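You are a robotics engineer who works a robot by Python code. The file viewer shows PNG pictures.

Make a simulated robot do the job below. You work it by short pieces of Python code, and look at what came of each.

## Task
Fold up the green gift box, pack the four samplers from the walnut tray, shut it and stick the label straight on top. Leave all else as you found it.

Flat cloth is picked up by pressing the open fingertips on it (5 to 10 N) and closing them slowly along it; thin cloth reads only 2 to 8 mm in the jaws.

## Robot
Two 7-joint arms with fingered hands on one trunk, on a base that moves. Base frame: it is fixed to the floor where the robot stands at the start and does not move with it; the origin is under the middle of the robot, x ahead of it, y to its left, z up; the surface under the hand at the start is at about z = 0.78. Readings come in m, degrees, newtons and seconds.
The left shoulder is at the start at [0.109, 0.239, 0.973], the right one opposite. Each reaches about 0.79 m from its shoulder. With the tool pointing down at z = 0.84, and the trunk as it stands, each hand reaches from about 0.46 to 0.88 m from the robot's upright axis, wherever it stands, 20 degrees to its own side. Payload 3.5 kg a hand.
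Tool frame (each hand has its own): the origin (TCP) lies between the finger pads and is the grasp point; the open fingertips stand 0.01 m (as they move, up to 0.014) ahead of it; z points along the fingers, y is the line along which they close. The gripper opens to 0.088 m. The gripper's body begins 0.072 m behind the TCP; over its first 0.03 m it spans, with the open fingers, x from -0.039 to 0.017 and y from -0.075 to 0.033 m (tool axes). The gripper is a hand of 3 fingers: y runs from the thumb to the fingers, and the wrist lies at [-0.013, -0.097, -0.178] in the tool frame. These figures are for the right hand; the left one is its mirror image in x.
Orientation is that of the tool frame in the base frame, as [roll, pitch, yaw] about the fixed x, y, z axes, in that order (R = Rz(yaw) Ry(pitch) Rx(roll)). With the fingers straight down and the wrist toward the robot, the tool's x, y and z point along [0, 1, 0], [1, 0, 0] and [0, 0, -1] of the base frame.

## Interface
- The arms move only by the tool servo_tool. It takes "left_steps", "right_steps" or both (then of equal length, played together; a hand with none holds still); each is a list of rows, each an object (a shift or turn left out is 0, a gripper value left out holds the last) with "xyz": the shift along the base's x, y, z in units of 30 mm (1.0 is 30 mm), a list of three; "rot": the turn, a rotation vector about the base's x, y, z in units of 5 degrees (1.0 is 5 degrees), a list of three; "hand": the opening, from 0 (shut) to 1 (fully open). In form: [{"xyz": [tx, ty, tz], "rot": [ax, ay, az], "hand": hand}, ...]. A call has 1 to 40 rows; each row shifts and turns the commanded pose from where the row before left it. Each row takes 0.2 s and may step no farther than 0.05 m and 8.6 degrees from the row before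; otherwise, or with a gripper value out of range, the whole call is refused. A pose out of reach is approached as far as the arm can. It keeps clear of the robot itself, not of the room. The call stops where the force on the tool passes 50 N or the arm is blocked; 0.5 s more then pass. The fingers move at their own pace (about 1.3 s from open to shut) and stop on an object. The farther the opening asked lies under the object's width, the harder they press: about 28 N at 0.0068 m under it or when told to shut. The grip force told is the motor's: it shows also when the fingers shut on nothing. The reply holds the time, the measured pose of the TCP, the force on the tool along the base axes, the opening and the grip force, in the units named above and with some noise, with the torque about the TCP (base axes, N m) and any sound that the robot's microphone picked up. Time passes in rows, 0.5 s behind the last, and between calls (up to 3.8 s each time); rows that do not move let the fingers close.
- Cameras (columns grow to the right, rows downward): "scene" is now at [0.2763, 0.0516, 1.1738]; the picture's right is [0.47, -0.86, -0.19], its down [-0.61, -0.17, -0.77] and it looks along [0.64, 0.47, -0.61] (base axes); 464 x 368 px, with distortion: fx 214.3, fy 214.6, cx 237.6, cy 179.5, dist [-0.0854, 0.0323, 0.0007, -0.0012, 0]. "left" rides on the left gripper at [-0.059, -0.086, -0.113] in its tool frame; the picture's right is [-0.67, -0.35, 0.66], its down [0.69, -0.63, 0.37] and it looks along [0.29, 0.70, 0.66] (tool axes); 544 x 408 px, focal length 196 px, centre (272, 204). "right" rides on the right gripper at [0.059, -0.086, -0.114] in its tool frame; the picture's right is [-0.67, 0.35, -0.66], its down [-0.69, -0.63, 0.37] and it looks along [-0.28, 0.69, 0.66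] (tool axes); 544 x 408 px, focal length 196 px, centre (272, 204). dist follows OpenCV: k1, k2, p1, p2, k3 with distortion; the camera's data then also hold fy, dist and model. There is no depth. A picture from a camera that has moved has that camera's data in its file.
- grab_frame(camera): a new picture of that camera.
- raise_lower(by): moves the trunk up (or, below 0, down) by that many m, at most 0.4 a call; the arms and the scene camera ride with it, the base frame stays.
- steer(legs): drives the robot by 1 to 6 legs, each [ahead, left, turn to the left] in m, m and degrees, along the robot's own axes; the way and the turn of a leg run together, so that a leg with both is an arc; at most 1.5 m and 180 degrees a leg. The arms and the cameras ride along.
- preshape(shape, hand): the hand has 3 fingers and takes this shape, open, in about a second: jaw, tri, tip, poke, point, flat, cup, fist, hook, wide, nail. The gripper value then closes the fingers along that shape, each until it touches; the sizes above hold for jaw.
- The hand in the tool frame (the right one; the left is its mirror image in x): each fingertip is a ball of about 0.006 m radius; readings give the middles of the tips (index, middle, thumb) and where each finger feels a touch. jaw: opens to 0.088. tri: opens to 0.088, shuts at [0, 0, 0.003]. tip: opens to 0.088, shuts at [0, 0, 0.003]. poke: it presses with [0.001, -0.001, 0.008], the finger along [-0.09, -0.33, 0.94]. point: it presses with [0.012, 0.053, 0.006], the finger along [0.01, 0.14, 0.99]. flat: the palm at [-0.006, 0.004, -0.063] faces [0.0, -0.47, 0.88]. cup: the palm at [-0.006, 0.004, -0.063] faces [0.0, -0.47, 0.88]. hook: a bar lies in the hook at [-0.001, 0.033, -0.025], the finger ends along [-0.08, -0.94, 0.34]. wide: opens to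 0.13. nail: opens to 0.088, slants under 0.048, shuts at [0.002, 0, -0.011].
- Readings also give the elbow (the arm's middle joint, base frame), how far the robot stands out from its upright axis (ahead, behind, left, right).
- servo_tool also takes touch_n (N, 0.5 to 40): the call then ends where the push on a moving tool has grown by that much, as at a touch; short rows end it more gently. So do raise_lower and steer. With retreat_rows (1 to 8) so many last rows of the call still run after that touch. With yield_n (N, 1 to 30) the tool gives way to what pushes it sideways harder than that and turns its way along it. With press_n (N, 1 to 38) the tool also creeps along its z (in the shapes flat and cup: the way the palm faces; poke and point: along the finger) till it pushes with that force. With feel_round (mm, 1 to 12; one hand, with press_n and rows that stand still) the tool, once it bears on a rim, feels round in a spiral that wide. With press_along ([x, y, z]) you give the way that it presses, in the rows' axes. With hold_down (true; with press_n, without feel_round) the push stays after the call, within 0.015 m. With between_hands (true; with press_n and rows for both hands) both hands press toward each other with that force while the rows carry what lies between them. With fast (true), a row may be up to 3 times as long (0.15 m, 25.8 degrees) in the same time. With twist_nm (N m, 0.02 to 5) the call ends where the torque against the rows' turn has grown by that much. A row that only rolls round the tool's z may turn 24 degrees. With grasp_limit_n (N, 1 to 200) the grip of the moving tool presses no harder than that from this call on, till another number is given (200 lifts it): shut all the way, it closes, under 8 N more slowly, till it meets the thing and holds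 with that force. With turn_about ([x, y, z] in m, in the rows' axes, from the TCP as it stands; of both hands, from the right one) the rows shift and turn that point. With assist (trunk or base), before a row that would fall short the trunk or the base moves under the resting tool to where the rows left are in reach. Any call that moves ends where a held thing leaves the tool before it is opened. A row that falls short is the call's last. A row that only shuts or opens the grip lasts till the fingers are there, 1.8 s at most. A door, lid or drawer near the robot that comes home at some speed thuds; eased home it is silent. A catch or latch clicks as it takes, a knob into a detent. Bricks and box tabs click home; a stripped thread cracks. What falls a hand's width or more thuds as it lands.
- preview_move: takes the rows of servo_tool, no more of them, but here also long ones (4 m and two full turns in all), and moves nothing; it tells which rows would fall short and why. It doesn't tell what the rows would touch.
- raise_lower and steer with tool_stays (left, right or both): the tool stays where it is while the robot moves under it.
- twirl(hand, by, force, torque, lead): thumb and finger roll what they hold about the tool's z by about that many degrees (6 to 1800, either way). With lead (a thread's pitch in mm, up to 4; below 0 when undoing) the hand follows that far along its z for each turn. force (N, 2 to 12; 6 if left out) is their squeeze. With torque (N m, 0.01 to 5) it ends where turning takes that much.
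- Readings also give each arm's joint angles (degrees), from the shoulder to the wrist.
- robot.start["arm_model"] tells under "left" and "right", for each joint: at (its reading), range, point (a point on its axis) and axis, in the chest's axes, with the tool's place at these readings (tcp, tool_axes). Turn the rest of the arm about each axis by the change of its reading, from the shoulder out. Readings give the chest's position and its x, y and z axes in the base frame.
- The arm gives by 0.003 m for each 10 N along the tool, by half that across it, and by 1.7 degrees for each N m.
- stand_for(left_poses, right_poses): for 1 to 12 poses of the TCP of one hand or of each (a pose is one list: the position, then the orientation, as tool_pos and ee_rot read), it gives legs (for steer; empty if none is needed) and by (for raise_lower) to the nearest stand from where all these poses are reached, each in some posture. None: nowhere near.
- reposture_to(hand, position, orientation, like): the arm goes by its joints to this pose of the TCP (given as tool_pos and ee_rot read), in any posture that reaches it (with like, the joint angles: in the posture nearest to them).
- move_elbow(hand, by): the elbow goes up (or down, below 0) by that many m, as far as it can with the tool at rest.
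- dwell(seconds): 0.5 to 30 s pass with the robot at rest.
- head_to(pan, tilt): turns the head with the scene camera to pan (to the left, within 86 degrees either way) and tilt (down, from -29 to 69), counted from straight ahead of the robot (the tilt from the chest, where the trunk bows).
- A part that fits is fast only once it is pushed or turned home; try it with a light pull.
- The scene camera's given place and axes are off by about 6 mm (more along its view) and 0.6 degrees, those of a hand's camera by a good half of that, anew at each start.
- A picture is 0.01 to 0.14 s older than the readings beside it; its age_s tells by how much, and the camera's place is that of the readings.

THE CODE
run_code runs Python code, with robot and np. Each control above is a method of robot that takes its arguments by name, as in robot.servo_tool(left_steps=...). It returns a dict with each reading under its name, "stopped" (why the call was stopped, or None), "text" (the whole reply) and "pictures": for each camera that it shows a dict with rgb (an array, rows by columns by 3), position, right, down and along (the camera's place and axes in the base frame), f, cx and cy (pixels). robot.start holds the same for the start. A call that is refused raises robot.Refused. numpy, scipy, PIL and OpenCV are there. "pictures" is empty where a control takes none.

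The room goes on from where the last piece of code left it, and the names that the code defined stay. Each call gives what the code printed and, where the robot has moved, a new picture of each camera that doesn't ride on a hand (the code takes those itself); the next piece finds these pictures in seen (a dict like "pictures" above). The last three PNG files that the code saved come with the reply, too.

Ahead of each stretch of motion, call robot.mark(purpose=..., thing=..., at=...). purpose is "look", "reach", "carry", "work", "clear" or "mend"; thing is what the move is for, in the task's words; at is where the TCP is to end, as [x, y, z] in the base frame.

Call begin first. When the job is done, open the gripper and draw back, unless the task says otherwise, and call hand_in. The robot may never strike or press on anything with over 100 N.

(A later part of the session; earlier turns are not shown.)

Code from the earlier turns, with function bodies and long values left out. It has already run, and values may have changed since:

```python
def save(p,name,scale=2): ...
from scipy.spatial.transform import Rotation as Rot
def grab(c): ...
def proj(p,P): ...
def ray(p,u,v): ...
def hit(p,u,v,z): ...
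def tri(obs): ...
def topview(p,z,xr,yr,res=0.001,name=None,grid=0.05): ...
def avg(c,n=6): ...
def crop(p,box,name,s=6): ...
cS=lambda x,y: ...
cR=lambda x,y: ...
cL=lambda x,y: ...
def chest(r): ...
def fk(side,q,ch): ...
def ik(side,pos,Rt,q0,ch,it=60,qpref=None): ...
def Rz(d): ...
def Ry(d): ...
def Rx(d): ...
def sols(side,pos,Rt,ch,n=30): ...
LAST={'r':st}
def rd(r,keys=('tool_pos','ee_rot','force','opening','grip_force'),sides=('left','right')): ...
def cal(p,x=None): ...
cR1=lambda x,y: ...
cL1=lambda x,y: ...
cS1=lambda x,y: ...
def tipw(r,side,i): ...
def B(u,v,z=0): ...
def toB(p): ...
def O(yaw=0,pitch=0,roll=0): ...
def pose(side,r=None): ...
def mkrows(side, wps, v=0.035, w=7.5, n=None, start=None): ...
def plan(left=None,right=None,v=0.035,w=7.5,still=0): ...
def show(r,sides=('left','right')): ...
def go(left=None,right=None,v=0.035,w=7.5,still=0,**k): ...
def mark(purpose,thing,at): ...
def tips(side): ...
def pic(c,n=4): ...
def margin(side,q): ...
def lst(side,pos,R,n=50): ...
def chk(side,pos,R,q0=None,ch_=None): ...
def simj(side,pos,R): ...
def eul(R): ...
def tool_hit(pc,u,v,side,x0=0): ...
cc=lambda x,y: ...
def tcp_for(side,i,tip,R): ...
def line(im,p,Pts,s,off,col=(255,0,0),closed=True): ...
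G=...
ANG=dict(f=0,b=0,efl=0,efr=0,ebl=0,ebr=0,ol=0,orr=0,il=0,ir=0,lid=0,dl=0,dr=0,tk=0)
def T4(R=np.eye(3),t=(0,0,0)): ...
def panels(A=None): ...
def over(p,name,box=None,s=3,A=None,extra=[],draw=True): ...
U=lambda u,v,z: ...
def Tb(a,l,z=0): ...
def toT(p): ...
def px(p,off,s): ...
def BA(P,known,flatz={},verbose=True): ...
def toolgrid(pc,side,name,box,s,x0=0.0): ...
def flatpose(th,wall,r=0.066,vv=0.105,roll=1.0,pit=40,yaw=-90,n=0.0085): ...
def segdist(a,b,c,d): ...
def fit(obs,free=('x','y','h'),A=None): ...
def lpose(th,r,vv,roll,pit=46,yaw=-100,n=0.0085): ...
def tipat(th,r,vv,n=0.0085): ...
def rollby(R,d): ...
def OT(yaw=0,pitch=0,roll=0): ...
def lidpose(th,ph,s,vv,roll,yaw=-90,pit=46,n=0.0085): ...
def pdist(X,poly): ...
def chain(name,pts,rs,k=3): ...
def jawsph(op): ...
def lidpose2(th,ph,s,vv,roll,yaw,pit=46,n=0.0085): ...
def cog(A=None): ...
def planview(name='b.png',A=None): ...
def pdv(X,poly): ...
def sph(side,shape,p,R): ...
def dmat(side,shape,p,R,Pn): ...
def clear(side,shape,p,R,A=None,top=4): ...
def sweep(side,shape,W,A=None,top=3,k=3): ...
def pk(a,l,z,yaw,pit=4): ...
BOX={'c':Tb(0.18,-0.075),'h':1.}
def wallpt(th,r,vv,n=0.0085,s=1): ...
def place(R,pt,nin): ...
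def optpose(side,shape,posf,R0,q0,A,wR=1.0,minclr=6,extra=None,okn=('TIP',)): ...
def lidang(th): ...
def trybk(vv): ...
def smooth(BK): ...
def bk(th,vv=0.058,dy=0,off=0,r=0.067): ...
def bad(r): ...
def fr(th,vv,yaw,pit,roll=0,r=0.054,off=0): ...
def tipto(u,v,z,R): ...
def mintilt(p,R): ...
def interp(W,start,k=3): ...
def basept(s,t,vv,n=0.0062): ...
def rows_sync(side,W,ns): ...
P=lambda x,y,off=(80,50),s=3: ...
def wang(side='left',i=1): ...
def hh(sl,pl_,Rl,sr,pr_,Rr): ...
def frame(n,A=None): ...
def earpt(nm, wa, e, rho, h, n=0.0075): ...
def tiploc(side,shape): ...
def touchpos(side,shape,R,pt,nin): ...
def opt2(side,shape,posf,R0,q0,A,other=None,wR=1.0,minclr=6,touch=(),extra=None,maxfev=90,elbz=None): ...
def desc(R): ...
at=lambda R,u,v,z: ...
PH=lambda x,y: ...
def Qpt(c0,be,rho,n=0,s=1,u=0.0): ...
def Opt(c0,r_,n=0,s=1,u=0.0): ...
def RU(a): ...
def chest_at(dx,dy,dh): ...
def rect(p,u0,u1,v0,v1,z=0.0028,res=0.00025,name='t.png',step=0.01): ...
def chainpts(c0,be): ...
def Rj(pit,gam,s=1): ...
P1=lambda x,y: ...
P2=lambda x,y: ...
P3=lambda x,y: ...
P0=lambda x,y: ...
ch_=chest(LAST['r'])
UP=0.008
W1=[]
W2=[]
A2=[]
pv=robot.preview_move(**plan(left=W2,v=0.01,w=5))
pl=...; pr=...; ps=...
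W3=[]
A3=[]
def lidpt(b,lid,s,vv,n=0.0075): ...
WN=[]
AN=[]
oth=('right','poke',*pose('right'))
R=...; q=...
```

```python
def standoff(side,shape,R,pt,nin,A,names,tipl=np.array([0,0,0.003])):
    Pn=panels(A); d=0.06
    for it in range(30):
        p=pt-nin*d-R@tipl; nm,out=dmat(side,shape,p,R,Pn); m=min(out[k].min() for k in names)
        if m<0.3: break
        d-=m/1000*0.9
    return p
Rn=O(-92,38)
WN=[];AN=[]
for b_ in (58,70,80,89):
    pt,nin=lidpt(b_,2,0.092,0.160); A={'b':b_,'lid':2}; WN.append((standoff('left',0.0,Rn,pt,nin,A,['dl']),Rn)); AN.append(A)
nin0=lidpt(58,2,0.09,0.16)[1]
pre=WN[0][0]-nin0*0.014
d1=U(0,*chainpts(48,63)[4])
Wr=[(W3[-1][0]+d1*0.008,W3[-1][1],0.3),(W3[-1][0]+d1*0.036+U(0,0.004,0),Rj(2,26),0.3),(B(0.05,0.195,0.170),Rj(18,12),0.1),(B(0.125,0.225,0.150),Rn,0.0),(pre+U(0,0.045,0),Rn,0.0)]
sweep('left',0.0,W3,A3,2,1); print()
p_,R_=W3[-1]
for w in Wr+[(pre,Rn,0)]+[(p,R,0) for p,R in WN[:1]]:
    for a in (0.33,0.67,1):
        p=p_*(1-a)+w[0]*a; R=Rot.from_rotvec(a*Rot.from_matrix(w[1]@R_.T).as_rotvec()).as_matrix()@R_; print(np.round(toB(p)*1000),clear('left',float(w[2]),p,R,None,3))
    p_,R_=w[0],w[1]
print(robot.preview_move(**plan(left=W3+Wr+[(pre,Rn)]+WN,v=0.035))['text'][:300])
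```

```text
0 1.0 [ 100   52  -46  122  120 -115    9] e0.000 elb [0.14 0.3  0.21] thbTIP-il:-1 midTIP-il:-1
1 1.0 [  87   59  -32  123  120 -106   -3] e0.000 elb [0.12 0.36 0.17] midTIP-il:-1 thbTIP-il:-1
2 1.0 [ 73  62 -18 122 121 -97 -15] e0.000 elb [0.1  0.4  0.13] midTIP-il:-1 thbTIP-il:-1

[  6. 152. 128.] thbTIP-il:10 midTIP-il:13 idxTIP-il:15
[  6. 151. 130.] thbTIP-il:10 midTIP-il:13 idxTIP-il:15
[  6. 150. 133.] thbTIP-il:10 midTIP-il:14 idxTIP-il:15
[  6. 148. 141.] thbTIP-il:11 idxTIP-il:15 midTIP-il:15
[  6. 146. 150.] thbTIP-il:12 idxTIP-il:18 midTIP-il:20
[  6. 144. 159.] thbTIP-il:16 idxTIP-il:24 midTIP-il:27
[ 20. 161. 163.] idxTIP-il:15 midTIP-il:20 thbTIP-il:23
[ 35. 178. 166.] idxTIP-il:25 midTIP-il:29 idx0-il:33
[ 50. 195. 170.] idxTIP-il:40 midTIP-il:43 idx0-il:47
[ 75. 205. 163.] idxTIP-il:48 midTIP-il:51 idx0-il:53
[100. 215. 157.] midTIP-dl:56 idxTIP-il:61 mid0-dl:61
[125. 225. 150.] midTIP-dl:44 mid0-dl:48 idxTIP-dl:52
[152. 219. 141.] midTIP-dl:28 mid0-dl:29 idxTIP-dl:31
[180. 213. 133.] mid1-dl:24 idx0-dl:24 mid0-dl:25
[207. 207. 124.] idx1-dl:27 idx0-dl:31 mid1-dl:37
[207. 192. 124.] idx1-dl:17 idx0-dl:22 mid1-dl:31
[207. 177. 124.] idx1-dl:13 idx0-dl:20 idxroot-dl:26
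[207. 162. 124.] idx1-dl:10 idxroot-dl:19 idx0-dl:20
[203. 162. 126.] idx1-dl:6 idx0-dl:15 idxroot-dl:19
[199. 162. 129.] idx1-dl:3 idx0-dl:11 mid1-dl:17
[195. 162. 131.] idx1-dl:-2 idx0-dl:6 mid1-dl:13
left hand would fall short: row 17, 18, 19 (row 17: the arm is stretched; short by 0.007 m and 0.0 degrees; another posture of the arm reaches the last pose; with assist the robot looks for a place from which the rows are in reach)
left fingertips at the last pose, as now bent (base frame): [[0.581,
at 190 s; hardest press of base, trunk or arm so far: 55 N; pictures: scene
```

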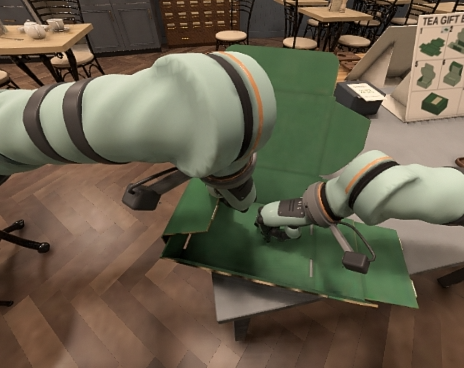

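```python
Rn=O(-88,42)
WN=[];AN=[]
for b_ in (58,70,80,89):
    pt,nin=lidpt(b_,2,0.055,0.156); A={'b':b_,'lid':2}; WN.append((standoff('left',0.0,Rn,pt,nin,A,['dl']),Rn)); AN.append(A)
pre=WN[0][0]-nin0*0.012
Wr=[(W3[-1][0]+d1*0.008,W3[-1][1],0.3),(W3[-1][0]+d1*0.036+U(0,0.004,0),Rj(2,26),0.3),(B(0.05,0.195,0.165),Rj(18,12),0.15),(B(0.125,0.218,0.125),Rn,0.0),(pre+U(0,0.045,0),Rn,0.0)]
p_,R_=Wr[2][:2]
for w in Wr[3:]+[(pre,Rn,0)]+[(p,R,0) for p,R in WN[:1]]:
    for a in (0.33,0.67,1):
        p=p_*(1-a)+w[0]*a; R=Rot.from_rotvec(a*Rot.from_matrix(w[1]@R_.T).as_rotvec()).as_matrix()@R_; print(np.round(toB(p)*1000),clear('left',float(w[2]),p,R,None,3))
    p_,R_=w[0],w[1]
for (p,R),A in zip(WN,AN): print(np.round(toB(p)*1000),clear('left',0.0,p,R,A,4))
pv=robot.preview_move(**plan(left=W3+Wr+[(pre,Rn)]+WN,v=0.035)); print(pv['text'][:200])
if pv['text'].startswith('every'):
    mark('clear','green gift box: ease the left side wall back and let go',Wr[1][0])
    r=go(left=[(p,R,0.0,0.022) for p,R in W3]+[(W3[-1][0],W3[-1][1],0.25)]+[w+(0.02,) for w in Wr[:2]])
    if not bad(r):
        mark('reach','green gift box: back wall, by the left dust flap',Wr[-1][0])
        r=go(left=Wr[2:],v=0.038)
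    print(tips('left'),tips('right'))
    ps=pic('scene');pl=pic('left');pr=pic('right')
    over(ps,'o1.png',(40,60,300,310),4); over(pl,'o2.png',None,2); over(pr,'o3.png',(200,0,544,220),3)
```

```text
[ 75. 203. 152.] idxTIP-il:42 idx0-il:45 midTIP-il:45
[100. 210. 138.] midTIP-dl:46 idxTIP-il:50 mid0-dl:51
[125. 218. 125.] midTIP-dl:32 mid0-dl:36 idxTIP-dl:40
[149. 213. 112.] mid0-dl:24 idxTIP-dl:25 midTIP-dl:25
[174. 208.  99.] idx1-dl:24 idx0-dl:24 mid1-dl:26
[198. 203.  86.] idx1-dl:33 idx0-dl:39 mid1-dl:44
[198. 188.  86.] idx1-dl:25 idxroot-dl:31 idx0-dl:33
[198. 173.  86.] idx1-dl:17 idxroot-dl:18 midroot-dl:26
[198. 158.  86.] idxroot-dl:9 idx1-dl:12 midroot-dl:21
[195. 158.  88.] idxroot-dl:5 idx1-dl:9 midroot-dl:17
[191. 158.  90.] idxroot-dl:2 idx1-dl:4 midroot-dl:13
[188. 158.  92.] idxroot-dl:-1 idx1-dl:0 midroot-dl:9
[188. 158.  92.] idxroot-dl:0 idx1-dl:2 midroot-dl:11 mid1-dl:16
[156. 158. 117.] idxroot-dl:0 idx1-dl:1 midroot-dl:13 idx0-dl:14
[126. 158. 130.] idx1-dl:0 idxroot-dl:1 idx0-dl:9 midroot-dl:15
[ 97. 158. 136.] idx1-dl:0 idxroot-dl:2 idx0-dl:5 idxTIP-dl:8
left hand would fall short: row 18, 19 (row 18: the arm is stretched; short by 0.015 m and 0.0 degrees; another posture of the arm reaches the last pose; with assist the robot looks for a place from w
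at 190 s; hardest press of base, trunk or arm so far: 55 N; pictures: scene
```

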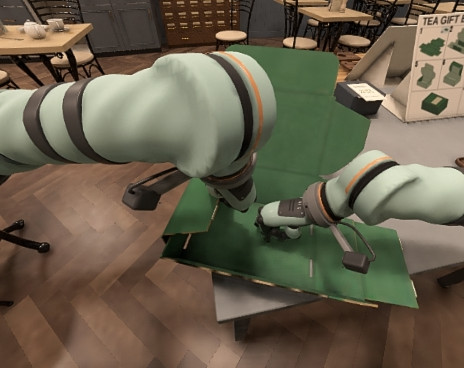

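```python
RV=lambda a:Rot.from_rotvec(U(0,1,0)*np.radians(a)).as_matrix()
best=[]
for rv in (15,30,40):
  for yw in (-95,-85,-75):
    for pit in (30,45):
      for s_ in (0.06,0.08):
        R=RV(rv)@O(yw,pit); pt,nin=lidpt(58,2,s_,0.162); p=standoff('left',0.0,R,pt,nin,{'b':58,'lid':2},['dl'])
        q,e=ik('left',p-nin*0.010+U(0,0.035,0),R,np.array([86,38,-16,50,150,-101,-31.]),ch_)
        best.append((q[3]-e*1e4,rv,yw,pit,s_,np.round(toB(p)*1000),np.round(q).astype(int),clear('left',0.0,p,R,{'b':58,'lid':2},2)))
for b in sorted(best,key=lambda b:-b[0])[:8]: print(b)
```

```text
(np.float64(13.096627983290936), 15, -75, 45, 0.06, array([180., 164., 102.]), array([  97,   33,  -19,   15,  155, -117,  -35]), 'idx1-dl:0 idxroot-dl:4')
(np.float64(-15.563547354097715), 15, -75, 45, 0.08, array([186., 164., 122.]), array([ 101,   34,  -21,   12,  157, -117,  -34]), 'idx1-dl:0 idx0-dl:10')
(np.float64(-28.867532302668426), 30, -75, 45, 0.06, array([169., 164., 109.]), array([  99,   34,  -26,   15,  162, -120,  -18]), 'idx1-dl:0 idxroot-dl:6')
(np.float64(-77.36147505249912), 40, -75, 45, 0.06, array([160., 164., 114.]), array([  97,   35,  -25,   20,  162, -122,   -5]), 'idx1-dl:0 thb0-dl:2')
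(np.float64(-86.67609143142269), 30, -75, 45, 0.08, array([173., 164., 130.]), array([  98,   36,  -26,   20,  162, -118,  -15]), 'idx1-dl:0 idx0-dl:3')
(np.float64(-92.7187495289291), 15, -75, 30, 0.06, array([183., 163., 101.]), array([ 101,   36,  -34,   21,  156, -116,  -29]), 'idxroot-dl:0 idx1-dl:4')
(np.float64(-105.33439970965006), 15, -75, 30, 0.08, array([184., 163., 124.]), array([ 103,   36,  -35,   21,  158, -117,  -27]), 'idx1-dl:0 idx0-dl:10')
(np.float64(-160.5403434318711), 40, -75, 45, 0.08, array([170., 164., 132.]), array([  98,   36,  -26,   21,  162, -122,   -3]), 'thb0-dl:0 idx1-dl:3')
at 190 s; hardest press of base, trunk or arm so far: 55 N; pictures: none, as the robot has not moved
```

```python
pL,RL=pose('left')
R=Rj(-44,30); p=Qpt(88,85,0.060,u=UP-0.001)-R@[0,0,0.003]
print(np.round(toB(p)*1000),hh(0.0,p,R,'poke',*pose('right')))
mark('work','green gift box: inner wall down onto the ears',p)
r=go(left=[(p,R)],v=0.005,w=3,touch_n=8,still=3)
print(tips('left'),tips('right'))
ps=pic('scene');pl=pic('left');pr=pic('right')
ANG.update(ol=88,il=85,efl=96,ebl=105)
over(ps,'o1.png',(40,20,440,330),3); over(pl,'o2.png',(200,0,544,340),3); over(pr,'o3.png',(200,0,480,220),4)
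```

```text
[ 5. 58. 94.] mid1~midroot:18
t 191.1 stopped: stopped in row 3 (left hand): the force on the tool changed by as much as was asked; the commanded pose now lies on the row's line, as far along as the tool got
  left box [  6.6  61.9 108.8] F [1.  0.3 3.5] open 0.0005 grip 14.6 q [112.3, 43.1, -61.6, 118.5, 121.6, -124.1, 18.4] elb [0.4208, 0.9055, 1.0233]
  right box [ -4.3 -33.6  10.9] F [-1.4 -4.8 21.6] open 0.0 grip 0.1 q [89.0, 68.0, -63.2, 129.5, 94.8, -57.8, 28.4] elb [0.3626, 0.1639, 0.9656]
  | left_touch: [[-0.004, 0.0001, 0.0009], [0.0076, 0.0024, 0.0038], [-0.0006, -0.003, 0.0031]]
  | right_still pressing with: 22
  | right_touch: [[0.0035, 0.0063, 0.0091], -, -]
  | left joints allow a turn about the tool's z of: [70.0, -110.0]
  | hardest press of base, trunk or arm so far: 55 N
  | stops so far: 2, the hardest at 51 N
  | stopped in row 3 (left hand): the force on the tool changed by as much as was asked; the commanded pose now lies on the row's line, as far along as the tool got
[[  3.5  62.5 103.2]
 [ 15.9  57.4 105.9]
 [  7.6  67.9 112.1]] [[ -6.1 -31.3   8.5]
 [  2.7 -40.2  49.7]
 [ -9.6 -38.6  45.4]]
at 191 s; hardest press of base, trunk or arm so far: 55 N; pictures: scene, o1.png, o2.png, o3.png
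```

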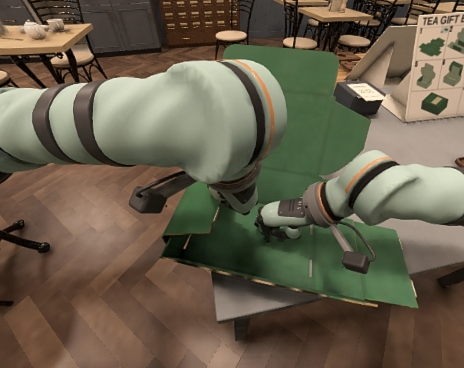

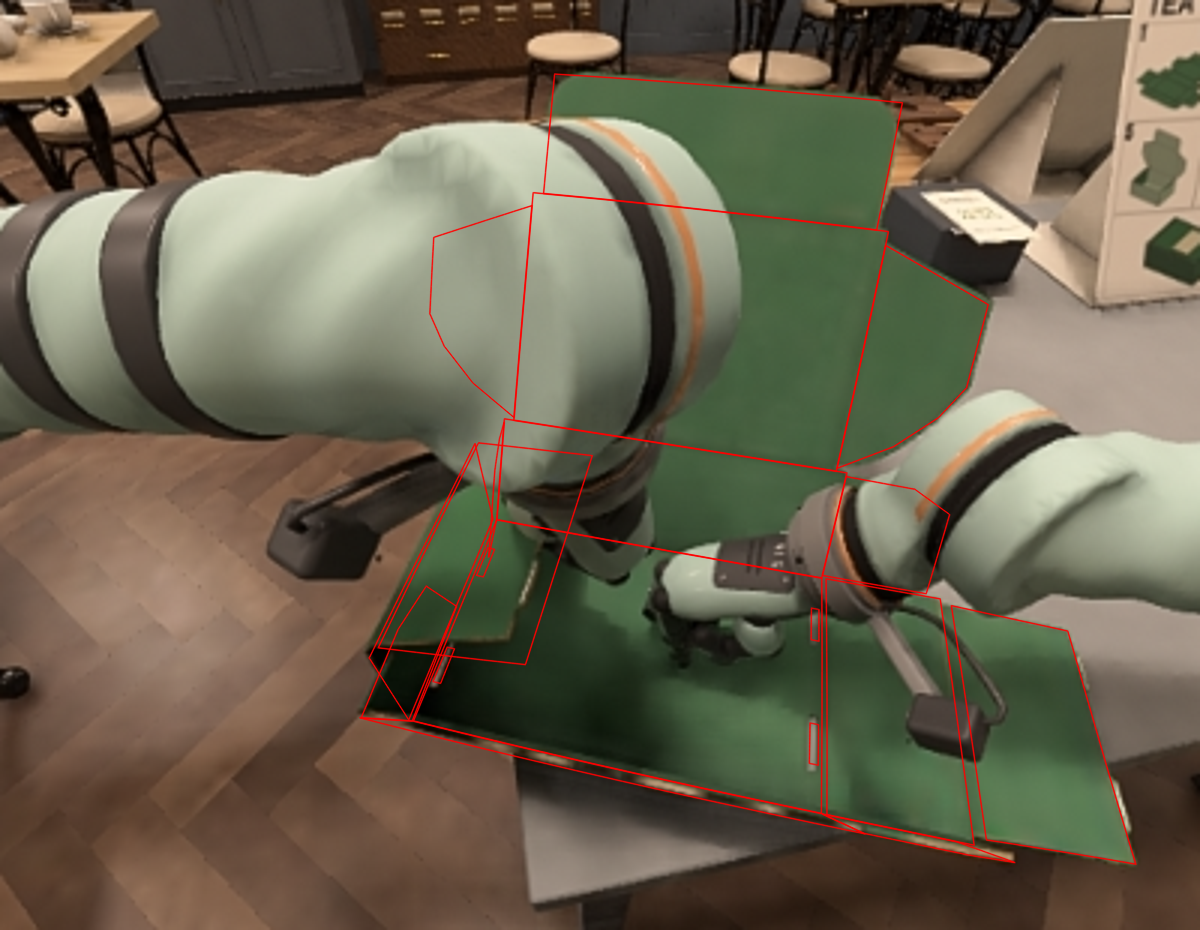

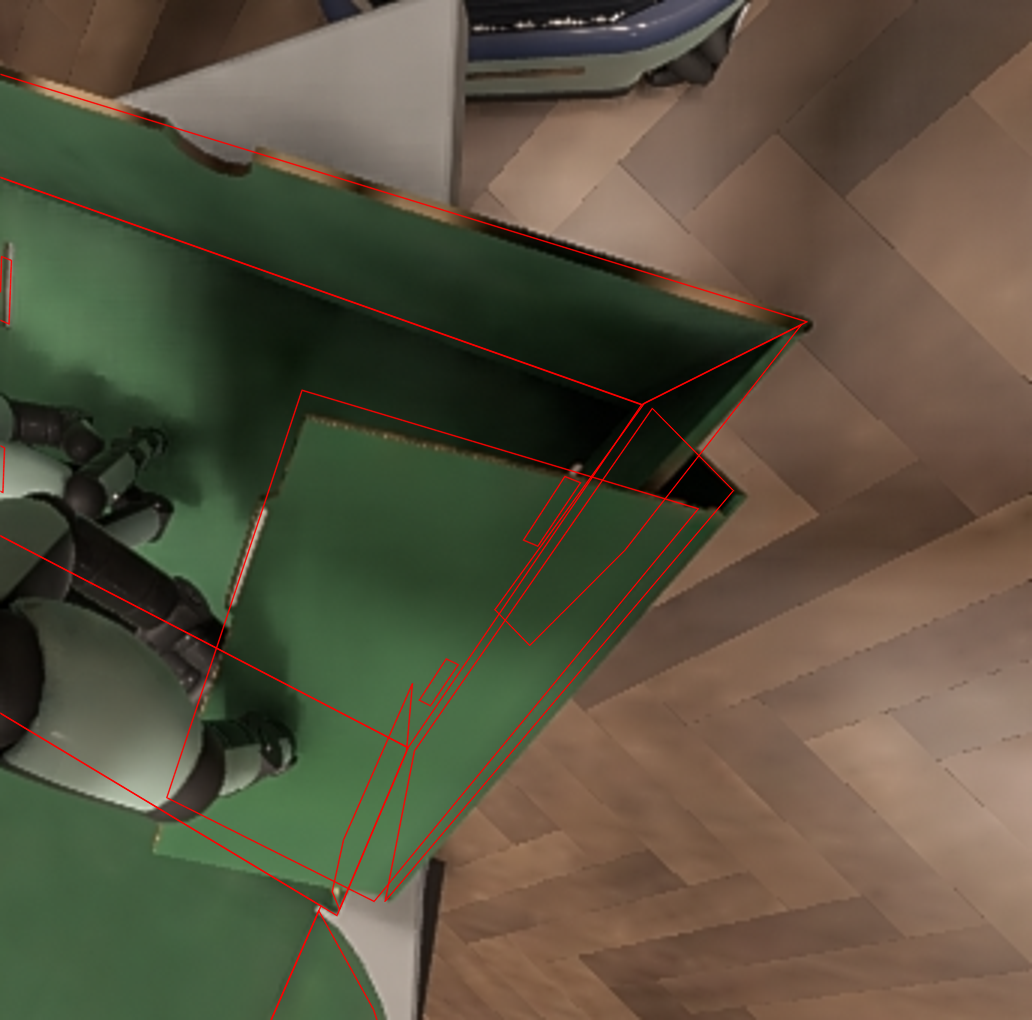

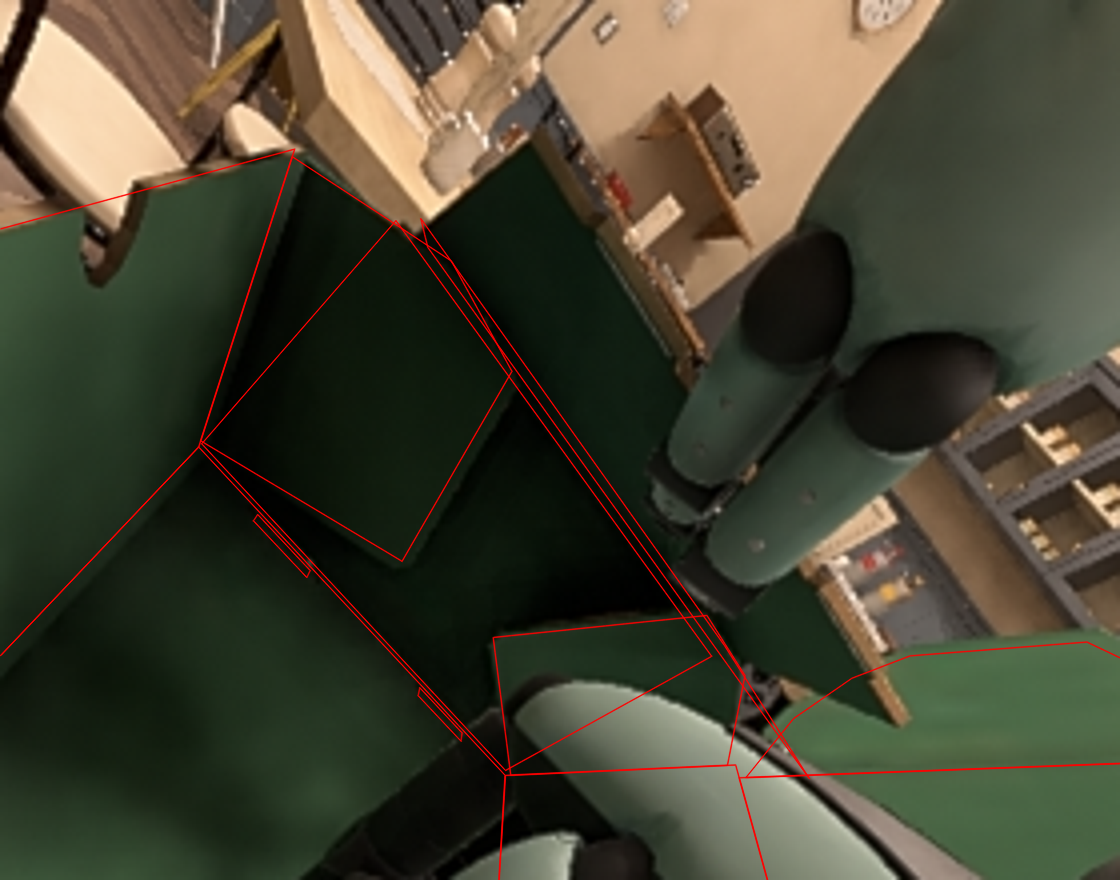

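```python
R=Rj(-44,30); p=Qpt(88,82,0.060,u=UP-0.001)-R@[0,0,0.003]
r=go(left=[(p,R)],v=0.004,w=3,still=3)
print(tips('left'),tips('right'))
ps=pic('scene');pl=pic('left');pr=pic('right')
ANG.update(ol=88,il=82,efl=96,ebl=105)
over(ps,'o1.png',(40,20,440,330),3); over(pl,'o2.png',(200,0,544,340),3); over(pr,'o3.png',(200,0,480,220),4)
```

```text
t 192.8 stopped: None
  left box [  5.4  57.3 101. ] F [ 2.5 -4.3 13.6] open 0.0009 grip 14.9 q [111.9, 42.0, -62.7, 118.5, 120.4, -123.7, 19.4] elb [0.4221, 0.8985, 1.0202]
  right box [ -4.6 -33.9  11. ] F [-1.2 -4.9 21.7] open 0.0 grip 0.0 q [89.0, 67.8, -63.2, 129.4, 94.7, -57.8, 28.4] elb [0.3636, 0.1651, 0.9635]
  | left_mean force: [1.62, -4.73, 14.72]
  | left_touch: [[-0.0035, -0.0021, -0.0005], [0.0107, 0.0013, 0.002], [0.0021, -0.0051, 0.0034]]
  | right_mean force: [-1.52, -4.11, 21.72]
  | right_still pressing with: 22
  | right_touch: [[0.0046, 0.006, 0.0089], -, -]
  | left joints allow a turn about the tool's z of: [70.0, -110.0]
  | hardest press of base, trunk or arm so far: 55 N
  | stops so far: 2, the hardest at 51 N
[[  2.9  59.5  97.2]
 [ 16.1  52.7 100.8]
 [  9.1  63.4 106.1]] [[ -5.  -29.9   7.7]
 [  2.5 -40.6  49.8]
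 [ -9.9 -39.   45.5]]
at 193 s; hardest press of base, trunk or arm so far: 55 N; pictures: scene, o1.png, o2.png, o3.png
```

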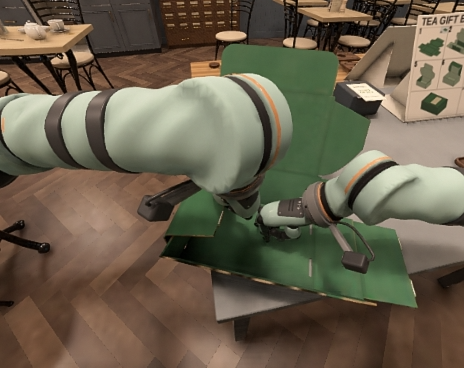

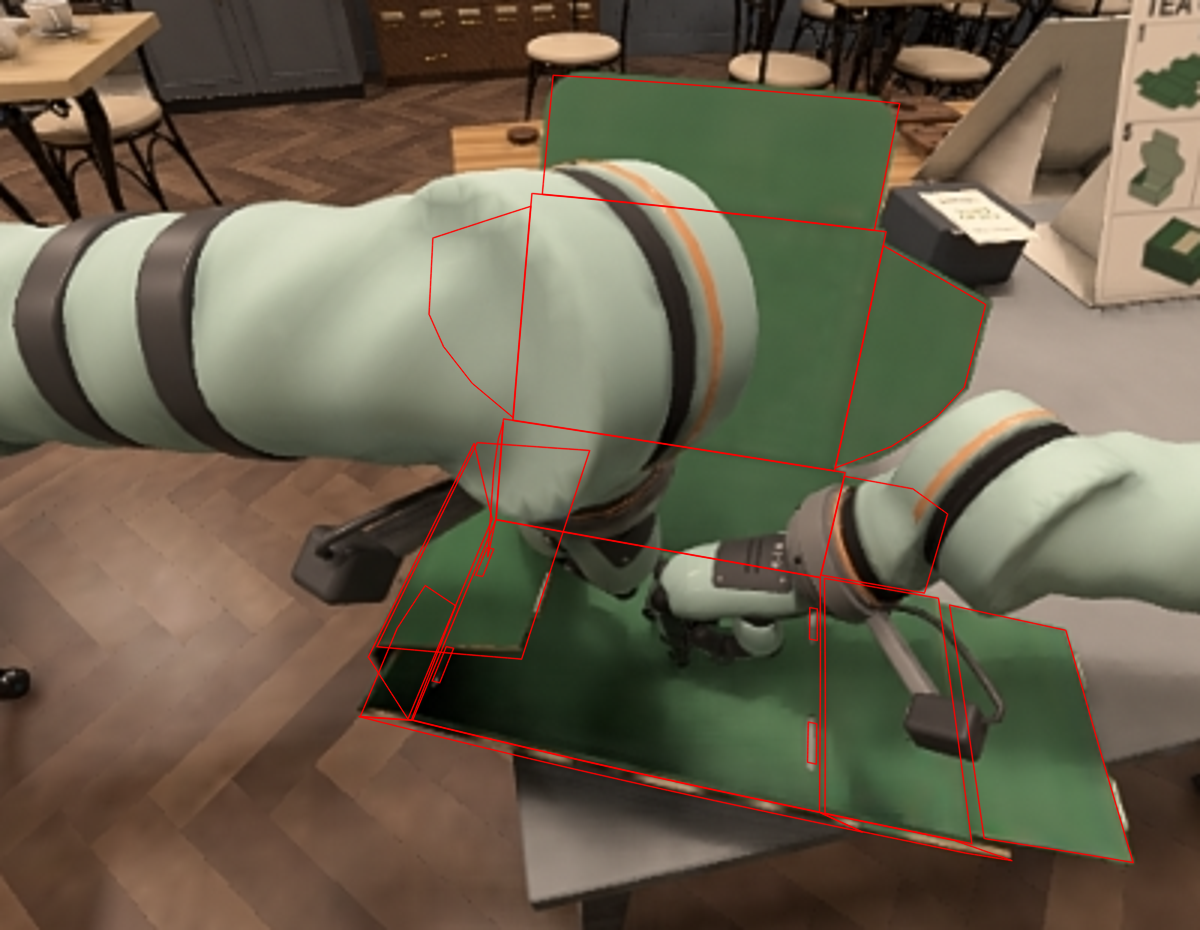

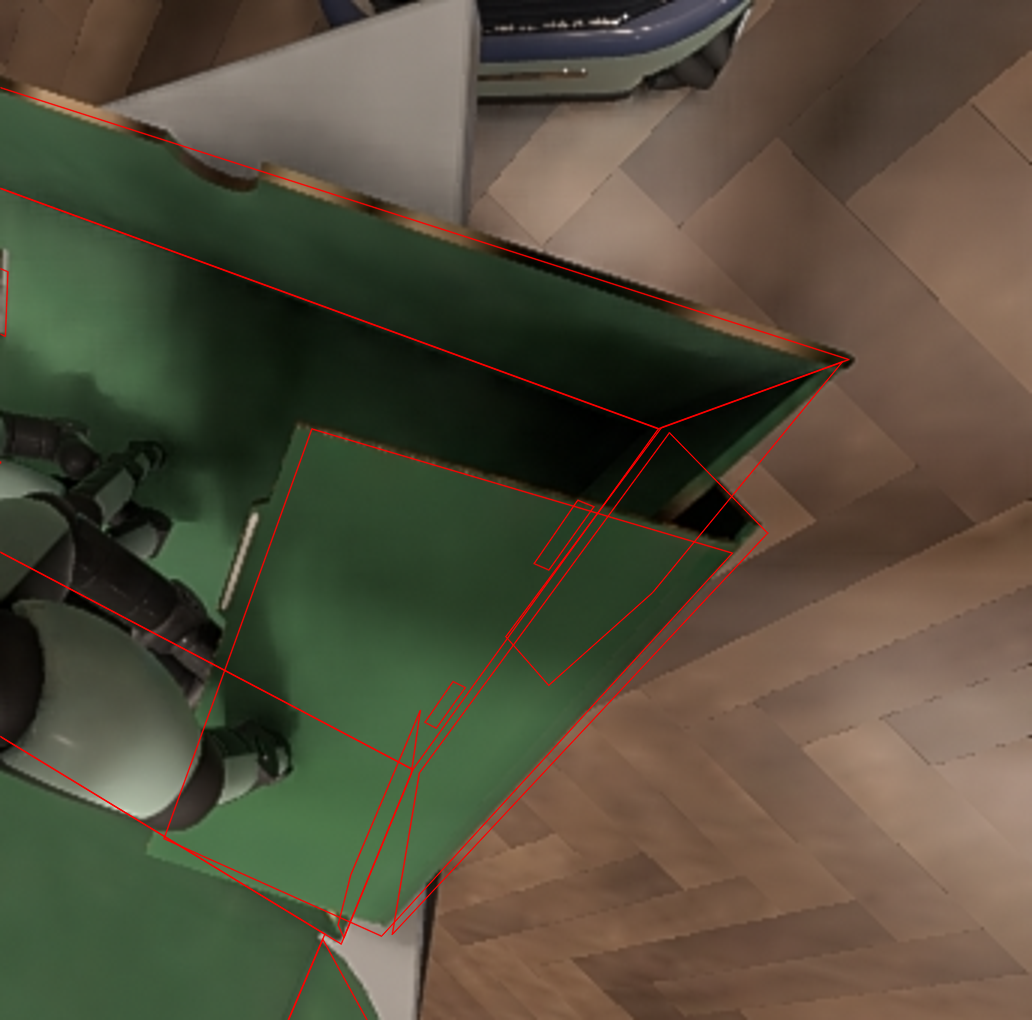

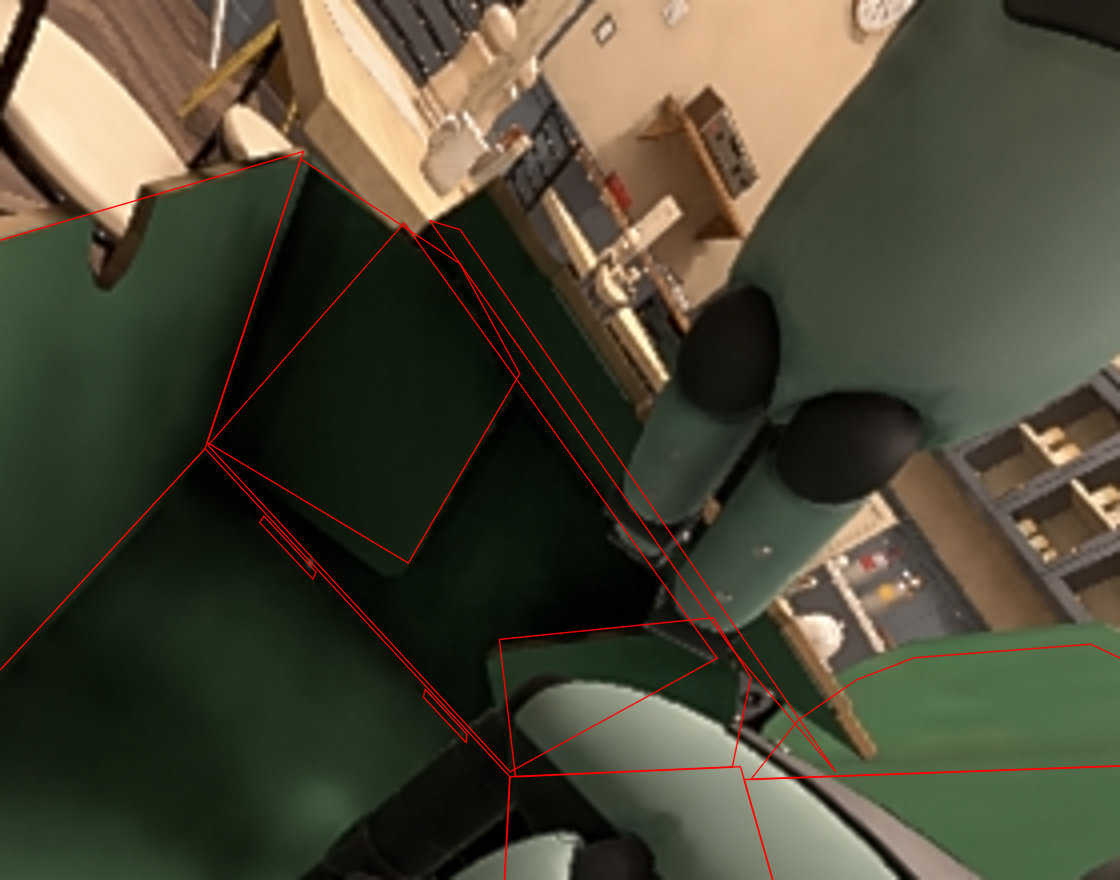

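```python
ANG.update(b=60)
def widesph(op):
    h=op*65+6; zt=3-14*op**2
    return chain('idx',[(5,h,zt),(7,h*.55+22,zt-32),(9,21,-66)],[6,8.5,11])+chain('mid',[(-9,h,zt),(-9,h*.55+24,zt-30),(-8,25,-66)],[6,8.5,11])+chain('thb',[(0,-h,zt),(4,-h*.4-27,zt-38),(10,-28,-75)],[6.5,11,15])
R18=Rz(BOX['h'])@np.array([[0,1,0],[0,0,1],[1,0,0.]])
print(desc(R18),np.linalg.det(R18))
def chest_to(x,y,h):
    c,C=chest(LAST['r']); b=np.array([-0.007,0.594,0]); Rr=Rz(h-1.2); return (np.array([x,y,0])+Rr@(c-b),Rr@C)
qR=np.array(LAST['r']['right_joint angles']); qL=np.array(LAST['r']['left_joint angles'])
def mir(R): 
    M=Rz(BOX['h'])@np.diag([1,-1,1.])@Rz(BOX['h']).T; return M@R@np.diag([-1,1,1.])
Rf=O(86,22)
RP=[('hold',*pose('right'))]
for nm_,wa,e_,yw in [('efr',69,0,82),('efr',69,90,87),('efr',69,132,94),('ebr',60,0,100),('ebr',60,90,98),('ebr',60,132,100)]:
    R=O(yw,22); pt,nin=earpt(nm_,wa,e_,0.052,0.032); RP.append((nm_+str(e_),touchpos('right','flat',R,pt,nin),R))
RP.append(('T18',B(0,-0.118,0.09),R18))
LP=[('now',*pose('left')),('rel',*W3[-1]),('C0',B(0,0.19,0.08),Rj(64,30)),('C1',B(0,0.12,0.085),Rj(42,30)),('C2',B(0,0.118,0.04),Rj(0,30)),('hold',B(0,0.02,0.01),Rj(0,10))]
for nm_,c_ in [('now',chest(LAST['r'])),('back',chest_to(-0.10,0.592,1.2)),('aligned',chest_to(-0.075,0.70,-11.8)),('half',chest_to(-0.085,0.66,-6))]:
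    print(nm_)
    for side,L,q0 in (('right',RP,qR),('left',LP,qL)):
        q=q0.copy()
        for n_,p,R in L:
            q,e=ik(side,p,R,np.array([40,55,-10,120,125,-80,-20.]) if n_[0] in 'eTC' else q0,c_,100); print('   ',side[0],n_,np.round(q).astype(int),'e%.3f'%e,'elb',np.round(toT(fk(side,q,c_)[2][3]),2))
print(hit(ps,43,246,0.03) if True else '', hit(ps,5,240,0.03))
```

```text
z[0. 1. 0.] y[1. 0. 0.] 0.9999999999999998
now
    r hold [ 89  67 -64 128  95 -58  28] e0.000 elb [-0.06 -0.47  0.18]
    r efr0 [-21  57  30 142 125 -65 -32] e0.040 elb [-0.43 -0.46  0.07]
    r efr90 [  7  63  15 139 124 -71 -18] e0.000 elb [-0.31 -0.5   0.04]
    r efr132 [ 23  61   1 134 122 -74 -16] e0.000 elb [-0.25 -0.49  0.03]
    r ebr0 [ 44  61  -8  88 147 -99 -39] e0.000 elb [-0.16 -0.49  0.05]
    r ebr90 [ 34  64  -1 111 141 -87 -29] e0.000 elb [-0.2  -0.5   0.05]
    r ebr132 [ 42  59  -8 108 137 -87 -27] e0.000 elb [-0.17 -0.49  0.04]
    r T18 [ 19  83 -24 142 131  31   7] e0.047 elb [-0.26 -0.53  0.12]
    l now [ 111   42  -62  118  120 -124   19] e0.000 elb [0.15 0.24 0.24]
    l rel [ 73  64 -19 123 121 -94 -16] e0.000 elb [0.09 0.4  0.14]
    l C0 [ 32  34  11 107 149 -77 -55] e0.000 elb [-0.04  0.37 -0.06]
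    l C1 [ 40  40   1 120 123 -71 -40] e0.000 elb [ 0.    0.38 -0.03]
    l C2 [ 59  55 -22 128 104 -87 -19] e0.000 elb [0.07 0.39 0.06]
    l hold [ 75  40 -38 114 109 -95   0] e0.000 elb [0.12 0.29 0.07]
back
    r hold [ 92  60 -64 106 107 -59   8] e0.000 elb [-0.12 -0.43  0.17]
    r efr0 [  5  60  16 133 122 -70 -22] e0.000 elb [-0.41 -0.47  0.04]
    r efr90 [ 29  61   1 121 124 -75 -19] e0.000 elb [-0.32 -0.48  0.04]
    r efr132 [ 41  56  -8 114 125 -80 -20] e0.000 elb [-0.26 -0.46  0.03]
    r ebr0 [  66   52  -17   57  147 -110  -44] e0.000 elb [-0.16 -0.43  0.08]
    r ebr90 [ 54  57 -12  88 141 -95 -32] e0.000 elb [-0.21 -0.46  0.06]
    r ebr132 [ 59  53 -16  84 139 -95 -32] e0.000 elb [-0.18 -0.44  0.06]
    r T18 [ 49  82 -46 131 129  27  21] e0.000 elb [-0.28 -0.51  0.14]
    l now [ 105   38  -56   99  111 -124   -1] e0.000 elb [0.06 0.24 0.2 ]
    l rel [  80   54  -23  100  120 -100  -28] e0.000 elb [0.03 0.37 0.13]
    l C0 [ 49  33   8  83 151 -84 -58] e0.000 elb [-0.06  0.35 -0.03]
    l C1 [ 54  37  -2  98 127 -78 -48] e0.000 elb [-0.04  0.35 -0.  ]
    l C2 [ 67  47 -23 105 107 -90 -32] e0.000 elb [0.01 0.36 0.07]
    l hold [ 80  34 -36  90 113 -98 -16] e0.000 elb [0.04 0.27 0.08]
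aligned
    r hold [ 92  56 -63 100 120 -64  -9] e0.000 elb [-0.17 -0.37  0.17]
    r efr0 [ 20  63   7 117 138 -84 -33] e0.000 elb [-0.43 -0.39  0.04]
    r efr90 [ 42  60  -7 106 138 -89 -28] e0.000 elb [-0.33 -0.39  0.04]
    r efr132 [ 52  55 -16 101 139 -92 -29] e0.000 elb [-0.28 -0.38  0.04]
    r ebr0 [  87   35    4   21  129 -139  -47] e0.012 elb [-0.12 -0.32  0.13]
    r ebr90 [  69   51  -22   68  151 -111  -38] e0.000 elb [-0.21 -0.37  0.08]
    r ebr132 [  73   46  -25   65  149 -110  -39] e0.000 elb [-0.19 -0.36  0.08]
    r T18 [ 41  67 -26 119 115  -8  46] e0.000 elb [-0.35 -0.4   0.07]
    l now [ 110   42  -63  103  117 -125   17] e0.000 elb [0.14 0.24 0.23]
    l rel [ 75  64 -22 117 113 -93 -10] e0.000 elb [0.12 0.41 0.15]
    l C0 [ 32  31  15 108 136 -68 -55] e0.000 elb [-0.02  0.41 -0.07]
    l C1 [ 41  39   2 118 110 -65 -36] e0.000 elb [ 0.03  0.41 -0.03]
    l C2 [ 62  55 -23 121  96 -86 -12] e0.000 elb [0.1  0.4  0.07]
    l hold [ 76  40 -36 102 104 -93   0] e0.000 elb [0.12 0.3  0.08]
half
    r hold [ 91  59 -63 104 115 -61  -2] e0.000 elb [-0.15 -0.4   0.17]
    r efr0 [ 11  62  14 124 133 -78 -30] e0.000 elb [-0.43 -0.42  0.04]
    r efr90 [ 35  61  -2 113 134 -83 -25] e0.000 elb [-0.33 -0.43  0.04]
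    r efr132 [ 45  56 -11 107 134 -87 -26] e0.000 elb [-0.28 -0.41  0.04]
    r ebr0 [  79   46  -23   36  152 -123  -49] e0.000 elb [-0.14 -0.37  0.11]
    r ebr90 [  62   55  -17   77  148 -104  -36] e0.000 elb [-0.21 -0.41  0.07]
    r ebr132 [  66   50  -20   74  145 -104  -36] e0.000 elb [-0.19 -0.39  0.07]
    r T18 [ 44  79 -37 124 114  11  43] e0.000 elb [-0.32 -0.45  0.12]
    l now [ 108   39  -60  101  114 -125   10] e0.000 elb [0.11 0.24 0.22]
    l rel [ 77  59 -23 111 115 -96 -17] e0.000 elb [0.09 0.4  0.14]
    l C0 [ 39  31  12  99 141 -74 -57] e0.000 elb [-0.04  0.39 -0.05]
    l C1 [ 47  37   0 110 116 -70 -41] e0.000 elb [ 0.    0.39 -0.02]
    l C2 [ 65  51 -24 115 100 -87 -20] e0.000 elb [0.07 0.39 0.07]
    l hold [ 78  36 -36  97 107 -95  -6] e0.000 elb [0.09 0.29 0.08]
[0.7545 1.7386 0.03  ] [0.7865 1.9899 0.03  ]
at 193 s; hardest press of base, trunk or arm so far: 55 N; pictures: none, as the robot has not moved
```

```python
pR,RR=pose('right')
WR=[(pR+[0,0,0.014],RR,None,0.014),(B(-0.008,-0.075,0.062),O(85,10),None,0.035),(B(-0.020,-0.175,0.075),O(85,18),None,0.04),(B(-0.040,-0.262,0.058),O(84,22),None,0.04)]
sweep('right','poke',WR,None,3,2)
print(clear('right','flat',*WR[-1][:2]), clear('right','flat',WR[-1][0]+[-0.04,0,0],WR[-1][1]), clear('right','flat',WR[-1][0]+[-0.08,0,0],WR[-1][1]))
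pv=robot.preview_move(**plan(right=WR)); print(pv['text'][:200])
if pv['text'].startswith('every'):
    mark('reach','green gift box: right front ear',WR[-1][0])
    r=go(right=WR)
    if not bad(r): r=show(robot.preshape(shape='flat',hand='right'))
    print(tips('left'),tips('right'))
    ps=pic('scene'); over(ps,'o1.png',(100,60,464,350),3)
```

```text
0 0.5 [ 90  67 -63 128  96 -58  28] e0.000 elb [-0.06 -0.47  0.18] idxTIP-base:6 idxTIP-table:8 idx0-base:16
0 1.0 [ 91  67 -63 128  97 -59  28] e0.000 elb [-0.06 -0.47  0.19] idxTIP-base:13 idxTIP-table:15 idx0-base:23
1 0.5 [ 89  74 -59 131 101 -55  23] e0.000 elb [-0.08 -0.49  0.2 ] idxTIP-base:31 idxTIP-table:33 idx0-base:42
1 1.0 [ 87  80 -56 134 107 -52  17] e0.000 elb [-0.11 -0.5   0.21] idxTIP-base:50 idxTIP-table:52 idx0-base:61
2 0.5 [ 77  95 -49 137 119 -41  -4] e0.000 elb [-0.18 -0.53  0.23] idxTIP-or:57 idxTIP-base:57 idxTIP-table:59
2 1.0 [ 65 111 -45 138 151 -33 -43] e0.000 elb [-0.25 -0.52  0.28] idxTIP-or:64 idxTIP-table:66 idxTIP-ir:72
3 0.5 [102 121 -91 139 162 -38 -61] e0.001 elb [-0.3  -0.51  0.29] idxTIP-ir:55 idxTIP-or:57 idxTIP-table:57
3 1.0 [ 123  131 -115  137  162  -50  -63] e0.000 elb [-0.35 -0.5   0.25] idxTIP-ir:47 idxTIP-table:50 idx0-ir:58
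thbTIP-efr:65 idxTIP-efr:69 idx0-efr:72 thb0-efr:75 idxTIP-efr:48 idx0-efr:54 midTIP-efr:54 mid0-efr:59 midTIP-efr:43 idxTIP-efr:51 mid0-efr:52 idx0-efr:59
every row is in reach
right fingertips at the last pose, as now bent (base frame): [[0.372, 0.341, 0.828], [0.373, 0.319, 0.865], [0.362, 0.324, 0.861]]
t 196.1 stopped: None
  left box [  5.8  57.6 100.7] F [ 0.7 -3.9 13.8] open 0.0005 grip 14.9 q [112.4, 42.2, -62.7, 118.7, 120.9, -123.8, 19.7] elb [0.4247, 0.9004, 1.021]
  right box [ -40.5 -262.    49.5] F [ 0.2 -1.6 -0.3] open 0.0 grip 0.0 q [116.0, 130.9, -110.2, 137.7, 164.6, -47.9, -67.3] elb [0.081, 0.0764, 1.0452]
  | left_touch: [[-0.003, -0.0007, 0.0004], [0.0099, 0.002, 0.0022], [0.0011, -0.005, 0.0025]]
  | right joints allow a turn about the tool's z of: [20.0, -30.0]
  | hardest press of base, trunk or arm so far: 55 N
  | stops so far: 2, the hardest at 51 N
t 197.0 stopped: None
  left box [  5.8  57.6 100.7] F [ 0.1 -4.1 14.2] open 0.0005 grip 15.4 q [112.4, 42.2, -62.7, 118.7, 120.9, -123.8, 19.7] elb [0.4247, 0.9004, 1.021]
  right box [ -40.5 -262.    49.4] F [ 0.1 -0.1 -0.8] open 0.0 grip 0.1 q [116.0, 130.9, -110.2, 137.7, 164.6, -47.9, -67.3] elb [0.081, 0.0764, 1.0452]
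  | left_touch: [[-0.0032, -0.0012, 0.0], [0.0095, 0.0024, 0.0022], [0.001, -0.0052, 0.0026]]
  | hardest press of base, trunk or arm so far: 55 N
  | stops so far: 2, the hardest at 51 N
[[  3.2  59.7  96.9]
 [ 15.8  53.6  99. ]
 [  8.9  64.4 105.7]] [[ -42.4 -195.5   93.7]
 [ -23.8 -189.9   89.2]
 [ -73.8 -230.8  102.5]]
at 197 s; hardest press of base, trunk or arm so far: 55 N; pictures: scene, o1.png
```

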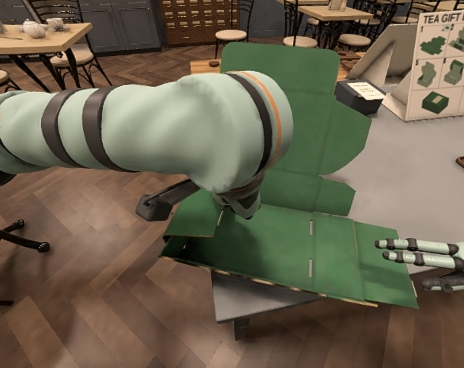

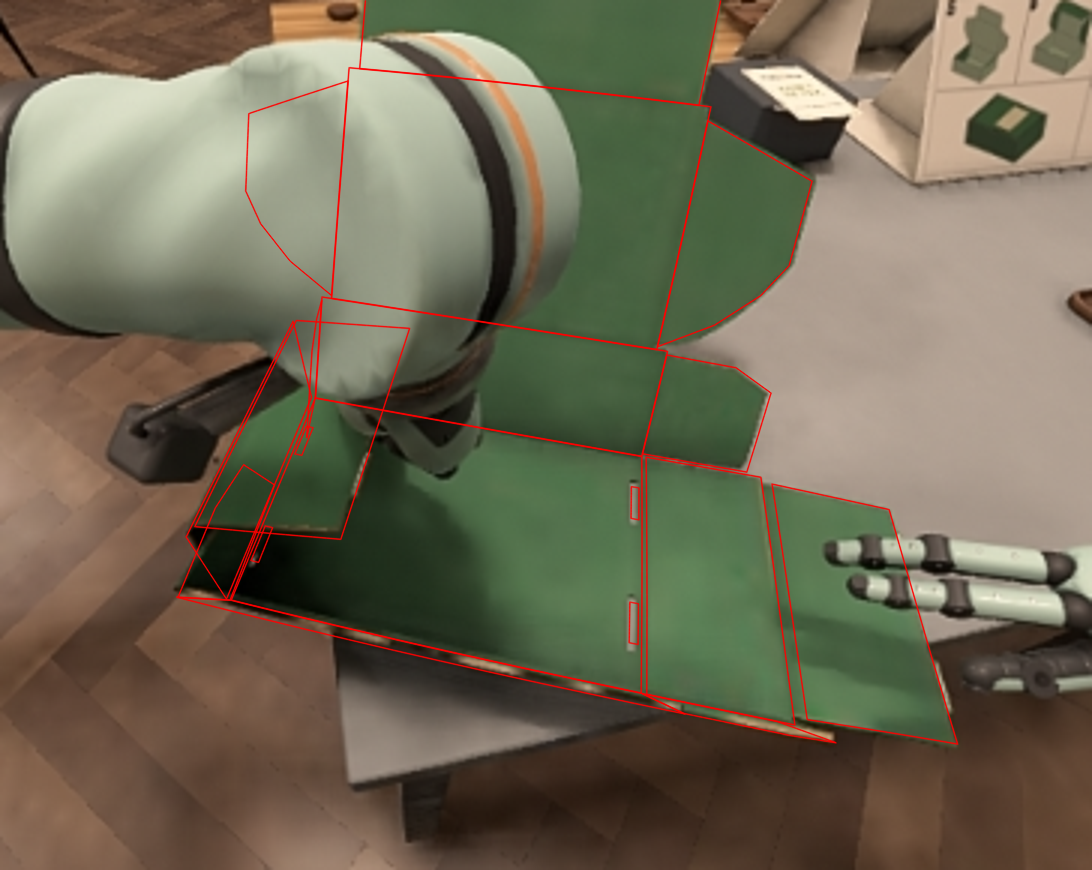

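```python
mark('reach','green gift box: room for the right front ear',pose('right')[0]+[-0.08,0,0])
r=show(robot.steer(legs=[[-0.08,0,0]],tool_stays='left'))
print(r['text'][-700:])
print(tips('left'),tips('right'))
ps=pic('scene');pl=pic('left');pr=pic('right'); over(ps,'o1.png',(100,40,464,330),3); over(pr,'o2.png',None,2)
```

```text
t 199.1 stopped: None
  left box [  3.5  59.1 100.3] F [ 1.1 -3.  12.1] open 0.0004 grip 14.8 q [107.8, 39.4, -58.9, 102.3, 113.6, -123.0, 2.5] elb [0.3484, 0.8927, 0.9943]
  right box [-120.2 -279.6   50.3] F [ 0.3 -0.5  0.8] open 0.0 grip 0.0 q [116.0, 130.9, -110.2, 137.7, 164.6, -47.8, -67.3] elb [-0.0022, 0.0749, 1.0442]
  | left_touch: [[-0.0026, -0.001, -0.0005], [0.0103, 0.0019, 0.0017], [0.0006, -0.0051, 0.0032]]
  | hardest press of base, trunk or arm so far: 55 N
  | stops so far: 2, the hardest at 51 N
 -0.6, 0.8]
right_wrist_torque: [-0.02, 0.01, 0.0]
right_opening: 0.0
right_grip_force: 0.0
right_shape: flat
right_fingertips: [[0.0105, 0.0779, -0.0178], [-0.0089, 0.0891, -0.0161], [0.0342, 0.0475, -0.0404]]
right_joint angles: [116.0, 130.9, -110.2, 137.7, 164.6, -47.8, -67.3]
right_elbow: [-0.0022, 0.0749, 1.0442]
trunk travel left (down, up): [-0.073, 0.381]
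robot x, y, heading: [-0.0879, 0.5954, 0.8]
stands out: [0.592, 0.254, 0.345, 0.591]
chest position: [-0.0074, 0.5944, 0.9761]
chest axes: [[0.9276, 0.0167, -0.3733], [-0.0171, 0.9999, 0.0021], [0.3733, 0.0044, 0.9277]]
head pan, tilt: [0.1, 25.9]
hardest press of base, trunk or arm so far: 55 N
stops so far: 2, the hardest at 51 N
[[  1.   61.2  96.5]
 [ 13.6  55.   98.6]
 [  6.7  65.9 105.4]] [[-124.  -212.8   95.2]
 [-103.5 -203.8   97.8]
 [-151.4 -246.6  105.1]]
at 199 s; hardest press of base, trunk or arm so far: 55 N; pictures: scene, o1.png, o2.png
```

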